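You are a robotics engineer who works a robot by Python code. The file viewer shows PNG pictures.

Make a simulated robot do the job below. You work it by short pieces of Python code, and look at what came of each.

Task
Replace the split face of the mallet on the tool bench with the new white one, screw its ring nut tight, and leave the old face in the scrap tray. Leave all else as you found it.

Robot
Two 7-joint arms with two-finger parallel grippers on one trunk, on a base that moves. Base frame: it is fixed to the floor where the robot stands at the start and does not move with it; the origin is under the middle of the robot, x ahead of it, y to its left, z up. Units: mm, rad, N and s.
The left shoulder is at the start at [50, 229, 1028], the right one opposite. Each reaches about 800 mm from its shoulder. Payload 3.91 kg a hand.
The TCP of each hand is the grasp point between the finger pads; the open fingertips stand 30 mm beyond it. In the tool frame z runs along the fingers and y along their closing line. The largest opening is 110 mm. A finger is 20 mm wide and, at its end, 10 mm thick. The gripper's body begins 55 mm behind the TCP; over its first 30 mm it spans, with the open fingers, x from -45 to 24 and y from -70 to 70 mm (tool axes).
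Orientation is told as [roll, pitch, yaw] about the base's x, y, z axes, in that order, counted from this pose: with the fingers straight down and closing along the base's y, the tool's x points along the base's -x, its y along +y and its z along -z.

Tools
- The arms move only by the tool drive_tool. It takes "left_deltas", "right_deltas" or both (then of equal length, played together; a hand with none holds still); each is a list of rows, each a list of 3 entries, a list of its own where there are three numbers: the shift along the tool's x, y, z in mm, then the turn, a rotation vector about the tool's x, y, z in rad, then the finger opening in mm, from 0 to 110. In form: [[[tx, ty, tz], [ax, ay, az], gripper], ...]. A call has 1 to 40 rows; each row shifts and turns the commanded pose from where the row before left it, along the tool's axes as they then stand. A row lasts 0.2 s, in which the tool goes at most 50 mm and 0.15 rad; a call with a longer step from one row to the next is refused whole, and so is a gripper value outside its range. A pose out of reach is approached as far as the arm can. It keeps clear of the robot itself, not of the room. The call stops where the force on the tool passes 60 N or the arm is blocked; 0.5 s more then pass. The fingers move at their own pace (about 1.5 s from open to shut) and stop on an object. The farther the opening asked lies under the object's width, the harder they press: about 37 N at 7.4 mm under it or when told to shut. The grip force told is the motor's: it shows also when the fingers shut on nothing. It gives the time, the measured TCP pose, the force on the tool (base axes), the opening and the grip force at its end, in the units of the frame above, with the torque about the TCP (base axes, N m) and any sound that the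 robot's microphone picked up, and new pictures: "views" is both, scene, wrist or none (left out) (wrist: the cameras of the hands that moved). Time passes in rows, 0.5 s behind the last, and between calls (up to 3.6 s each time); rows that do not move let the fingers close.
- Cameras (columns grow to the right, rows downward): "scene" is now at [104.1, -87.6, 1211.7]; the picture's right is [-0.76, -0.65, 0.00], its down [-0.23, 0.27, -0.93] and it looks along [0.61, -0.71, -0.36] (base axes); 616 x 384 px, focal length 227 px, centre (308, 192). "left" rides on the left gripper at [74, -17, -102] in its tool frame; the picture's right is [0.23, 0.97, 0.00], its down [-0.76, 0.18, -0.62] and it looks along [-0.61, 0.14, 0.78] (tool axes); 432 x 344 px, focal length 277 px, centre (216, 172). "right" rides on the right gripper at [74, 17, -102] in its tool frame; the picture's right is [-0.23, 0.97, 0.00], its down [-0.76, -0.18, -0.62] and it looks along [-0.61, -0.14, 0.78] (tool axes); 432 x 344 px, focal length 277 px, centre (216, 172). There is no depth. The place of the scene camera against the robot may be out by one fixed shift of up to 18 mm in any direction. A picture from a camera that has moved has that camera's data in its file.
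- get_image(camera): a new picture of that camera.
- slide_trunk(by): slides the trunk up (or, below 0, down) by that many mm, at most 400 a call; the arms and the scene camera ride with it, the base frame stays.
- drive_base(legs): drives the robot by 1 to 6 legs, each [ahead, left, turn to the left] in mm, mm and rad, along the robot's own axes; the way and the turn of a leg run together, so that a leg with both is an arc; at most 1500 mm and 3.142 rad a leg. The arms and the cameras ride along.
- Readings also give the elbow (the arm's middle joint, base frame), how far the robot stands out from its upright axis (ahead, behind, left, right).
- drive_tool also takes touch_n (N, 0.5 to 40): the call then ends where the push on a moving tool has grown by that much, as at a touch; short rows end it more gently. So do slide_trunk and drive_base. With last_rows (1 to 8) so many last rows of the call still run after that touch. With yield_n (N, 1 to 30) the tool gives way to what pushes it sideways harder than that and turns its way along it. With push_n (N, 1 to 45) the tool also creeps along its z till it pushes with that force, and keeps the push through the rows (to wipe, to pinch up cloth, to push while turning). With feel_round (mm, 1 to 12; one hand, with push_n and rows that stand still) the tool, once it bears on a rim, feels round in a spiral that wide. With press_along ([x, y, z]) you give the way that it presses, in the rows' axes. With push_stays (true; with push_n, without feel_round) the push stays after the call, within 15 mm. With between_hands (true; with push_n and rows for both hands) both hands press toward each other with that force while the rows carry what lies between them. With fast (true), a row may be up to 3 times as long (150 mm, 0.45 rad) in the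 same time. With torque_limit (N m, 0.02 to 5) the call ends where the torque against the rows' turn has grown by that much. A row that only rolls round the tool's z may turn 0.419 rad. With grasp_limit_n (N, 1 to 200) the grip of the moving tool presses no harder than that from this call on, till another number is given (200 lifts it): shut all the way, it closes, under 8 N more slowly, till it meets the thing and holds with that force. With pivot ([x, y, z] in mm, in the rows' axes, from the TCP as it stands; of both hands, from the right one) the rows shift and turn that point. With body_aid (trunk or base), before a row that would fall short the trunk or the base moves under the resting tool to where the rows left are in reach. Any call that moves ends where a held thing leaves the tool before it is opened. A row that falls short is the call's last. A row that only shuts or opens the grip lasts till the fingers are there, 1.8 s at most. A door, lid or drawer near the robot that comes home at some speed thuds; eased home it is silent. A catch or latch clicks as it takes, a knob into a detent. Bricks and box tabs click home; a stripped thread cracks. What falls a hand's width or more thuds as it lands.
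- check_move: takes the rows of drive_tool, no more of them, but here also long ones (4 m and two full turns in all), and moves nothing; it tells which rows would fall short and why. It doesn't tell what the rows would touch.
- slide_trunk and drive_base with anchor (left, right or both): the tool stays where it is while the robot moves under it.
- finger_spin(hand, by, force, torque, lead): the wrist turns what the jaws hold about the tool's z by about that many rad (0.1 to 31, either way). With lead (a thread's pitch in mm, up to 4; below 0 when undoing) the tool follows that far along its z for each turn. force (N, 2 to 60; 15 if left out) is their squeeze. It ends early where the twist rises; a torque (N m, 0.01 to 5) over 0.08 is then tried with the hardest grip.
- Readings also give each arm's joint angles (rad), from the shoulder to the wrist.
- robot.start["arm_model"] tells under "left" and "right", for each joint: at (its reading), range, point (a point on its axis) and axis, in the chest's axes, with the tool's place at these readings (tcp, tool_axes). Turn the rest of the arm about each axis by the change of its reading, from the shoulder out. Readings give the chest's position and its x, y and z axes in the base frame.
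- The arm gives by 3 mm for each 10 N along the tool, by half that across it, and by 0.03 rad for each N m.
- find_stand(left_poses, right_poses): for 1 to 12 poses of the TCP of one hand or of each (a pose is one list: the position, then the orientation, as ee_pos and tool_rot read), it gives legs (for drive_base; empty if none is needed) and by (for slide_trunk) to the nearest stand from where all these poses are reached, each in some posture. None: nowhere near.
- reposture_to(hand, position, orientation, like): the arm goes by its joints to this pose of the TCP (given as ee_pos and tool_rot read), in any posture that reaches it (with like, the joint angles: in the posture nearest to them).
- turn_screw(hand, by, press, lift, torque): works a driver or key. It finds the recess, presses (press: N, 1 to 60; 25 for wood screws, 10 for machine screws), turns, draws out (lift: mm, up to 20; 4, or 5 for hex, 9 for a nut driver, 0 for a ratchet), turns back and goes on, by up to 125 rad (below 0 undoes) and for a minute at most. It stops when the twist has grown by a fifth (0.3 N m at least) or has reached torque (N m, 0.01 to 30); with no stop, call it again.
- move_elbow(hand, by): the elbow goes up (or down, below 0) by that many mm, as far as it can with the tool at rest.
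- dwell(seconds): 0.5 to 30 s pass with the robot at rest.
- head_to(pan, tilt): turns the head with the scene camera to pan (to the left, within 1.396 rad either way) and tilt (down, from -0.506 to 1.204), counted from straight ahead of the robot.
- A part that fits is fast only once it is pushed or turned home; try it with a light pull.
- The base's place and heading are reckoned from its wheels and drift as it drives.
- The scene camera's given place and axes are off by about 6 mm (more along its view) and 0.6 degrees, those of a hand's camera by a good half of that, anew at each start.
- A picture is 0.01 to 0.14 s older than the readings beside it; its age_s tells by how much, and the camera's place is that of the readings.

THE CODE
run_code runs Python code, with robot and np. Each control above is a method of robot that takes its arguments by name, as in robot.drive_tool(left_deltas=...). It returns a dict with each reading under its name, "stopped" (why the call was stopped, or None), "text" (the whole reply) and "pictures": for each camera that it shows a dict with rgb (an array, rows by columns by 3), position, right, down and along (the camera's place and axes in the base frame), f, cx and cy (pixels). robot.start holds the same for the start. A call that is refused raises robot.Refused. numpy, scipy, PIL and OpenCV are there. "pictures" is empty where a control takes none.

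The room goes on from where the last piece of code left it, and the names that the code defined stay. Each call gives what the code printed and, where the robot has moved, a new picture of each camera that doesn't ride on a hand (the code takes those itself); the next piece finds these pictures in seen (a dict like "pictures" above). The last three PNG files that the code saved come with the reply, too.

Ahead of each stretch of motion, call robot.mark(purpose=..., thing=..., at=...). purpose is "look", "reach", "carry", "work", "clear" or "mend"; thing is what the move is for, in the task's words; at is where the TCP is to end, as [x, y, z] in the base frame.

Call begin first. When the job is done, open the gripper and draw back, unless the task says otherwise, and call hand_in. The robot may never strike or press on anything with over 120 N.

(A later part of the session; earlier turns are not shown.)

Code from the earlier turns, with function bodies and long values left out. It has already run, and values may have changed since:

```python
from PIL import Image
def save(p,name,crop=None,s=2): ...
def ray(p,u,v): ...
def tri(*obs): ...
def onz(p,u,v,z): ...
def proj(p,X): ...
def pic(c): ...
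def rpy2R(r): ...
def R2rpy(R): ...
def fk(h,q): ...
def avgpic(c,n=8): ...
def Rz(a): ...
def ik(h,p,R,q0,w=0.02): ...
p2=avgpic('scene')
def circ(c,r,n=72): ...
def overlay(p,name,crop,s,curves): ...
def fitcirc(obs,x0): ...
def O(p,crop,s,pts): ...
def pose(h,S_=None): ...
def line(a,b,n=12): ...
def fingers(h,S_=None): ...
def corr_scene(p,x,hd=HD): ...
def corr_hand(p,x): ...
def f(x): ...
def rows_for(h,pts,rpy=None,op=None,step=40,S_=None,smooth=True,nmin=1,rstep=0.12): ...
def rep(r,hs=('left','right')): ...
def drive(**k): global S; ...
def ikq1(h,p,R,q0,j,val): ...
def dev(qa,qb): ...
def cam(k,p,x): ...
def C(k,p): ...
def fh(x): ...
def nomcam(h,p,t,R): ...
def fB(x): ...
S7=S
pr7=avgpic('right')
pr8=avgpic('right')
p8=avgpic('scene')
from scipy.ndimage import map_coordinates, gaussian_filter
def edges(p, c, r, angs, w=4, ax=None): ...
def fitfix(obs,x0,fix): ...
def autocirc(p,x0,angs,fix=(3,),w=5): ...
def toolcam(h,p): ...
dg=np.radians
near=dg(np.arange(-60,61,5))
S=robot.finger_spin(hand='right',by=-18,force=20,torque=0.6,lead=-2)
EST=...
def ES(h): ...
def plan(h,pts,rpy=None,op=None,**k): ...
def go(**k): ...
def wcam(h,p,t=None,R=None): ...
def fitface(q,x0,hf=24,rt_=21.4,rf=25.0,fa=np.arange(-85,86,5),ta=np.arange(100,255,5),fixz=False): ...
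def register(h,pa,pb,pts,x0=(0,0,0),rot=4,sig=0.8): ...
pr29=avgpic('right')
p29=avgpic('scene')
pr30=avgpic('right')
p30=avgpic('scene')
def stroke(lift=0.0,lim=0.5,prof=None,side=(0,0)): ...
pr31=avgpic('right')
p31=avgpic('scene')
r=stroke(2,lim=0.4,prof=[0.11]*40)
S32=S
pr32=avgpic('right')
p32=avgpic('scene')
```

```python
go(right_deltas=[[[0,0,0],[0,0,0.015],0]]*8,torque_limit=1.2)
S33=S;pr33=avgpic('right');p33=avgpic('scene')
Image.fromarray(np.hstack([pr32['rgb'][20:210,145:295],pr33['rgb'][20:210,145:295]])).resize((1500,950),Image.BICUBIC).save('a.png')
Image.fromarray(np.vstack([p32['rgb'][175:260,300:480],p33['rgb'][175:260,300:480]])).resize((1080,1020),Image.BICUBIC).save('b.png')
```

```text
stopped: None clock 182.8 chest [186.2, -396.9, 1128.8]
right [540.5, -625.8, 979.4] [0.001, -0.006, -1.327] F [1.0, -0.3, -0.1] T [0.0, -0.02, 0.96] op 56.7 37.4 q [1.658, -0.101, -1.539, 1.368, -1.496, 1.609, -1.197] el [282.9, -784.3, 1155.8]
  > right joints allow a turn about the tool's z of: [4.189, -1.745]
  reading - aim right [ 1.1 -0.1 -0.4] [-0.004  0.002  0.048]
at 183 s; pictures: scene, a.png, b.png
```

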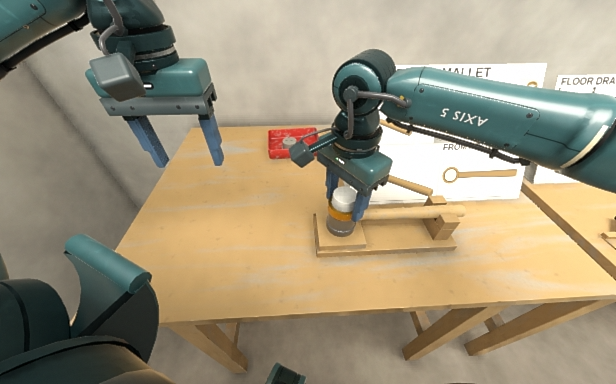

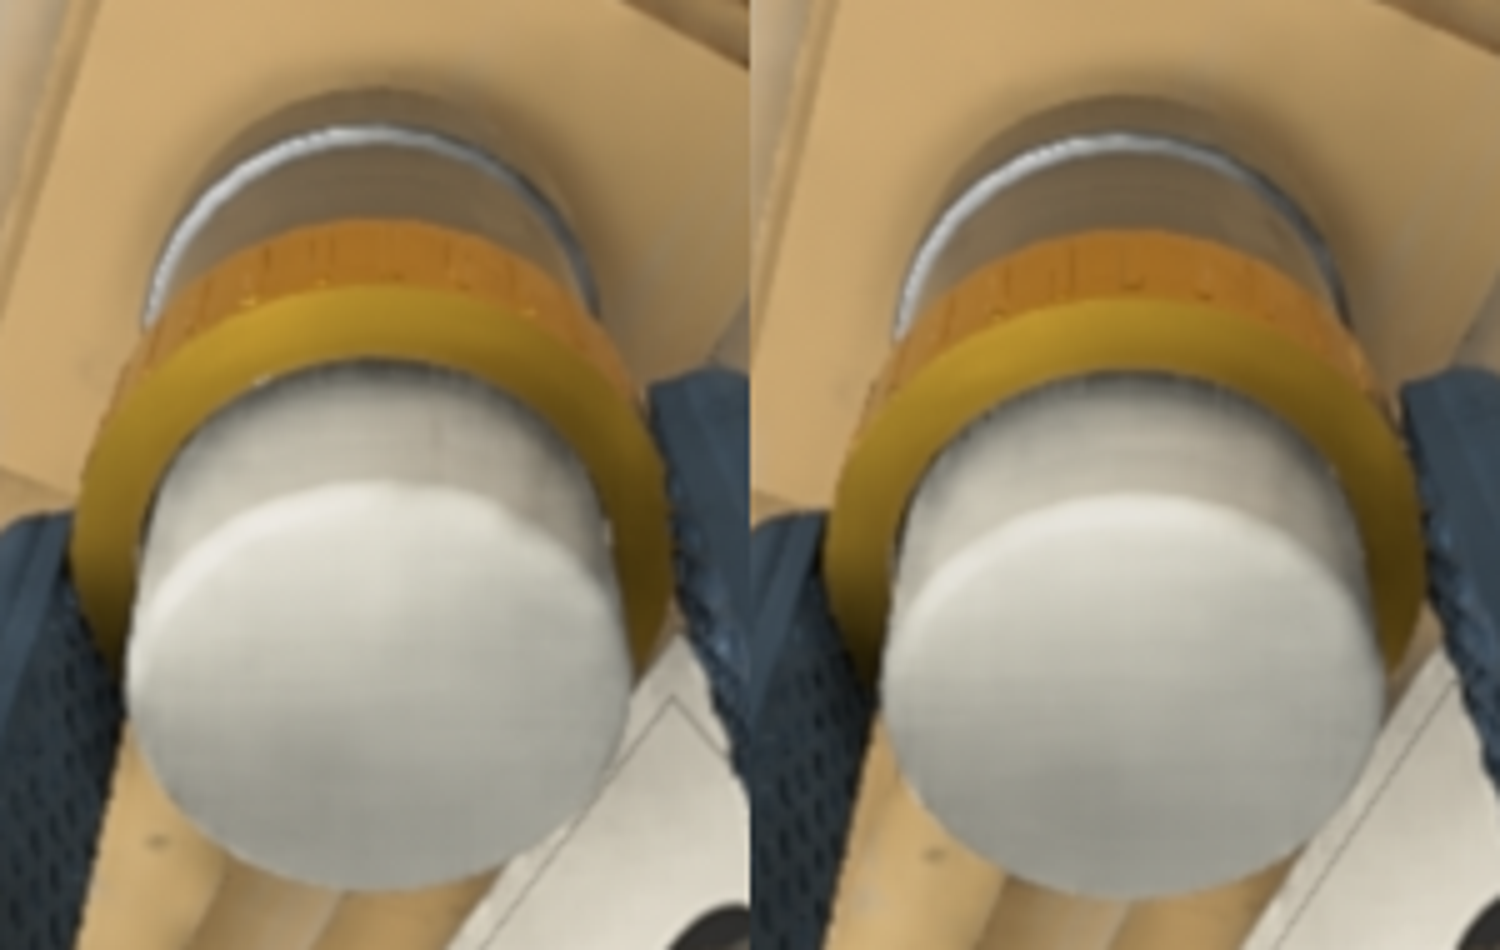

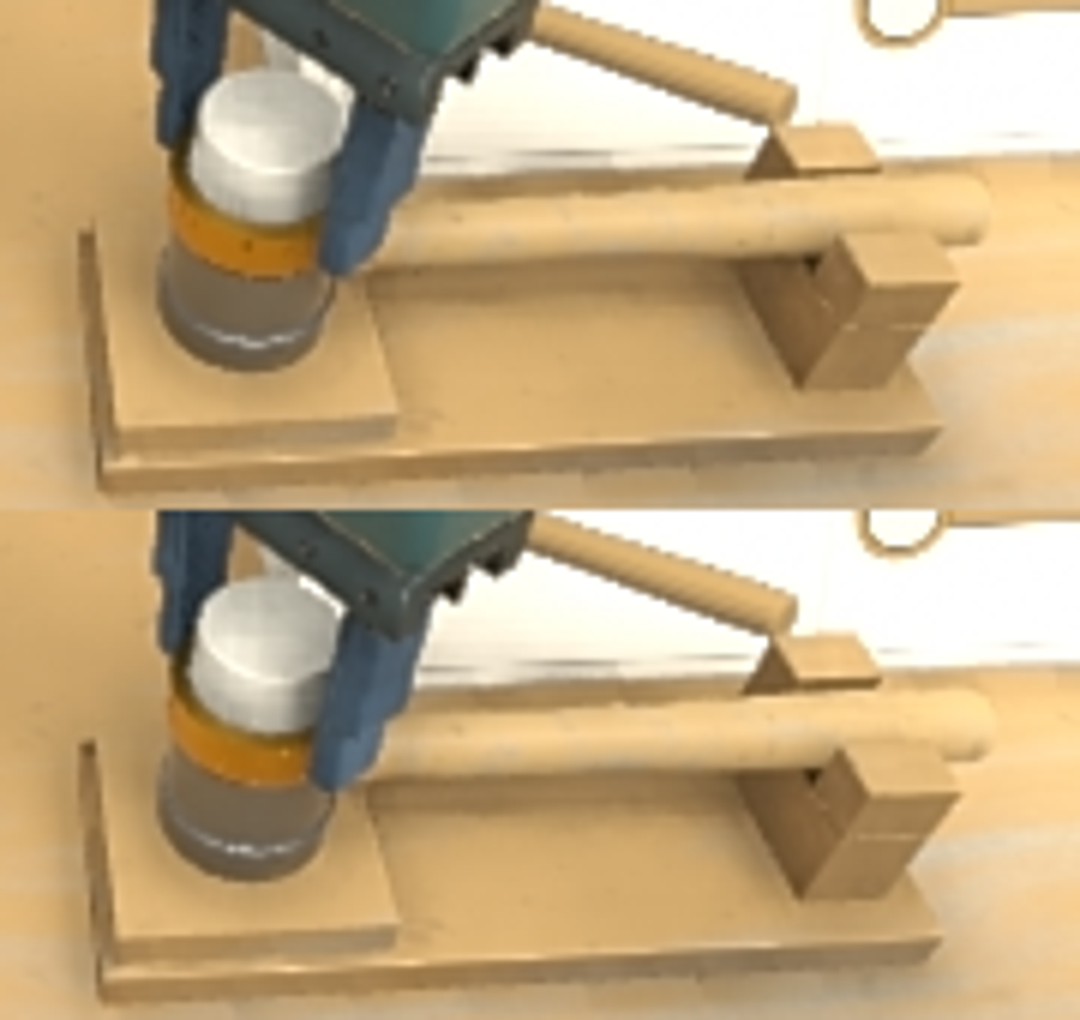

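```python
def unwrap(p,S_):
    q=toolcam('right',p);zf=S_['right_ee_pos'][2]-983.1
    fa=autocirc(q,[0.8,0,zf,21.3],dg(np.arange(85,276,5)),w=4)[0]
    rg=autocirc(q,[1,0,zf+20.5,28.8],near,fix=(2,3),w=4)[0]
    gap=autocirc(q,[fa[0]+0.3,0,fa[2]+20.5,28.8],near,fix=(0,3),w=4)[0][2]-fa[2]
    A_=dg(np.arange(-45,45,0.1));rows=[]
    for dz in np.arange(16,0.5,-0.15):
        X=np.c_[rg[0]+28.8*np.cos(A_),rg[1]+28.8*np.sin(A_),rg[2]+dz+0*A_];uv=proj(q,X);rows.append(map_coordinates(p['rgb'][...,0].astype(float),[uv[:,1]-.5,uv[:,0]-.5],order=3))
    a=np.array(rows);a=a-gaussian_filter(a,(1,60));print(fa,rg,'gap',gap,'yaw',S_['right_tool_rot'][2])
    return np.clip(128+a*10,0,255).astype(np.uint8)
Image.fromarray(np.vstack([unwrap(p,s_) for p,s_ in ((pr7,S7),(pr8,S7),(pr32,S32),(pr33,S33))])).resize((1350,830)).save('a.png')
```

```text
[ 0.806  0.143 -4.245 21.3  ] [ 1.176 -0.127 15.6   28.8  ] gap 20.006149875528244 yaw -1.895
[ 0.611  0.073 -3.995 21.3  ] [ 1.219 -0.108 15.6   28.8  ] gap 20.512115529132114 yaw -1.895
[ 2.602  0.515 -5.164 21.3  ] [ 2.071 -0.139 17.2   28.8  ] gap 19.717548212925372 yaw -1.255
[ 0.745  0.503 -4.325 21.3  ] [ 1.099 -0.145 16.8   28.8  ] gap 21.258116946861705 yaw -1.327
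at 183 s; pictures: a.png
```

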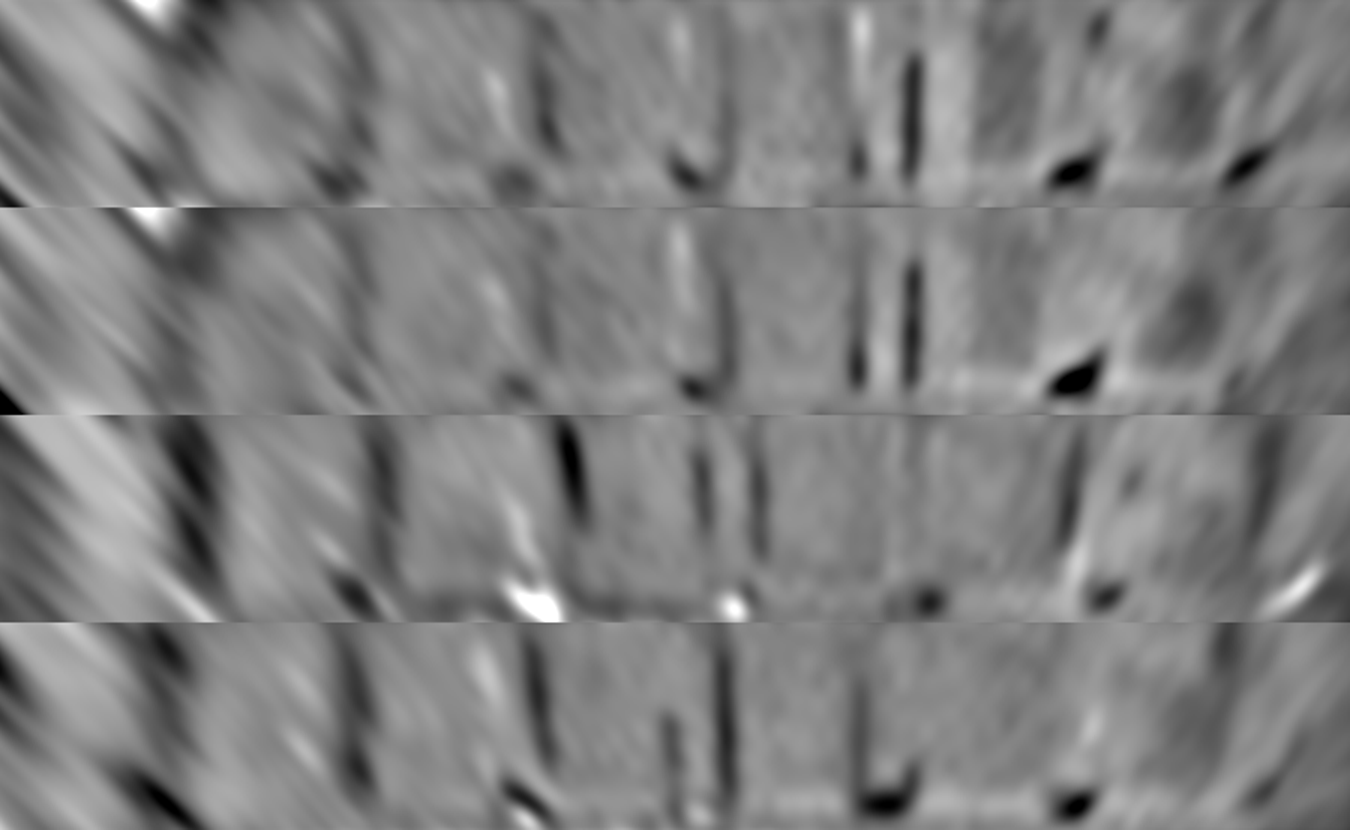

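```python
EST['right']=[*pose('right'),1];t=EST['right'][0]
robot.mark(purpose='clear',thing='ring nut',at=[430,-760,1110])
go(right_deltas=[[[0,0,0],[0,0,0],78]]+plan('right',[t+[0,0,50],t+[0,0,110],[430,-760,1110]],None,78))
p34=avgpic('scene');save(p34,'a.png',(150,100,500,290),4)
Image.fromarray(np.hstack([p2['rgb'][175:245,318:368],p34['rgb'][175:245,318:368]])).resize((1400,980),Image.BICUBIC).save('b.png')
```

```text
stopped: None clock 185.9 chest [186.2, -396.8, 1128.4]
right [424.6, -757.1, 1106.7] [0.003, -0.006, -1.363] F [-0.1, -0.9, -0.6] T [0.01, -0.01, 0.02] op 78.0 0.0 q [1.916, 0.394, -1.475, 1.623, -1.239, 1.773, -1.356] el [150.0, -858.0, 1230.2]
  > right joints allow a turn about the tool's z of: [4.887, -1.571]
  reading - aim right [-5.4  2.9 -3.3] [ 0.    -0.002 -0.036]
at 186 s; pictures: scene, a.png, b.png
```

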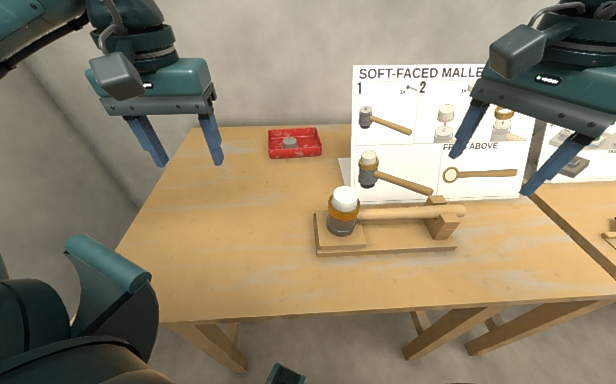

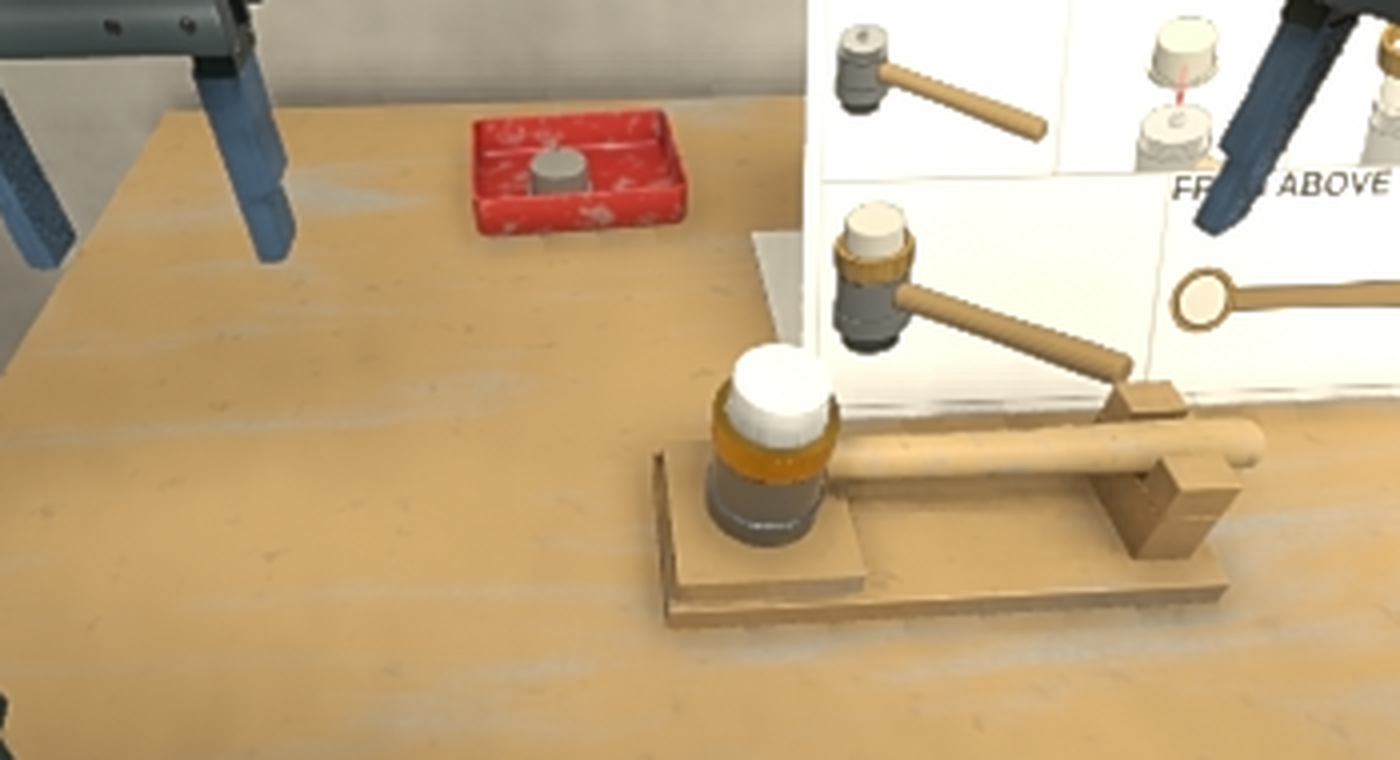

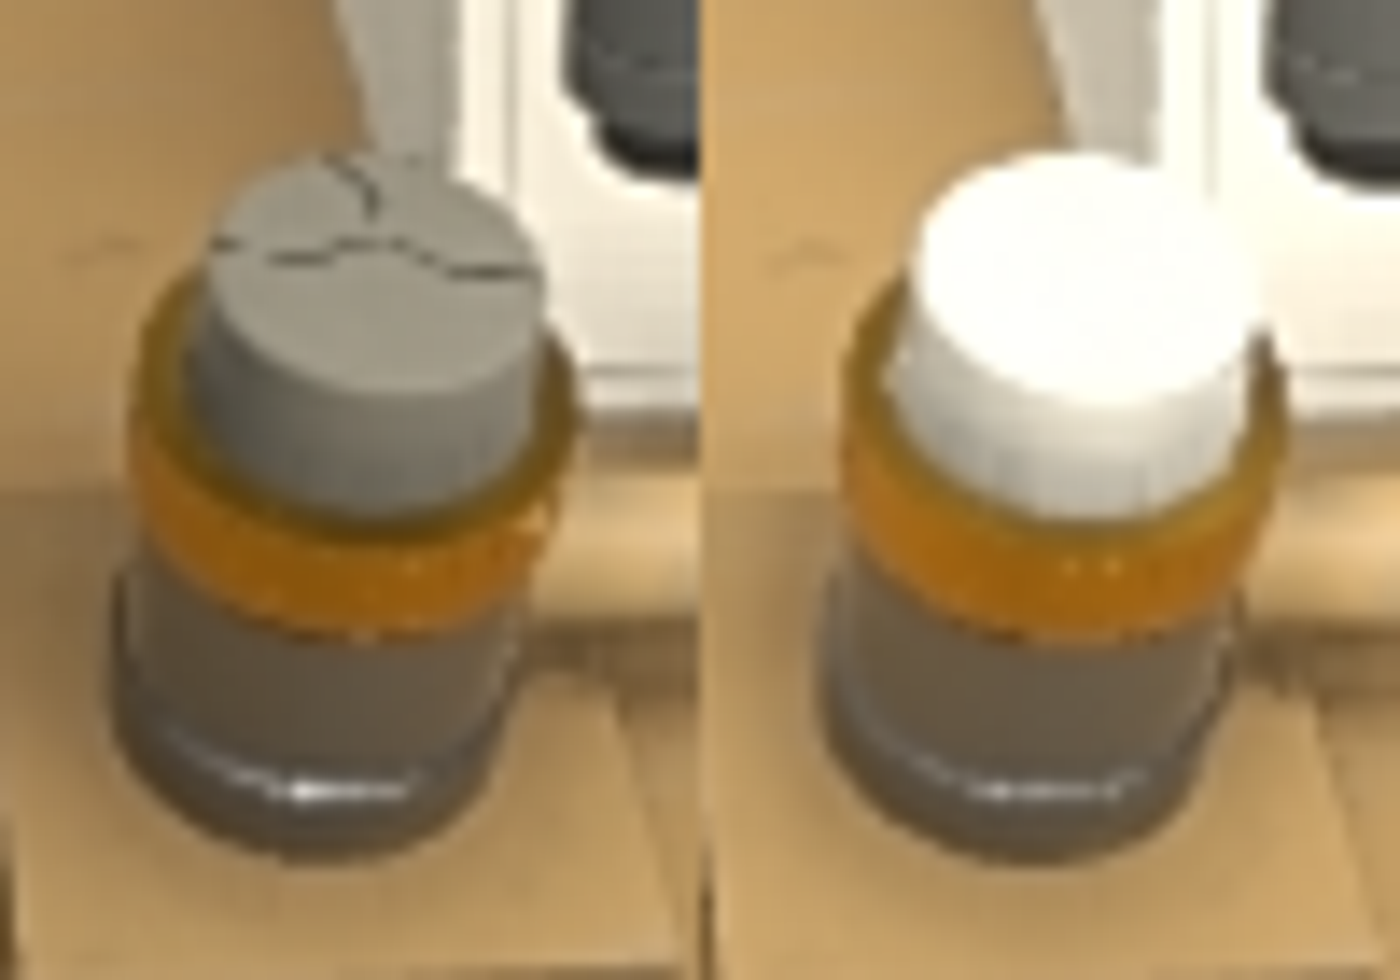

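Request:
hand_in()

```text
Handed in.
```

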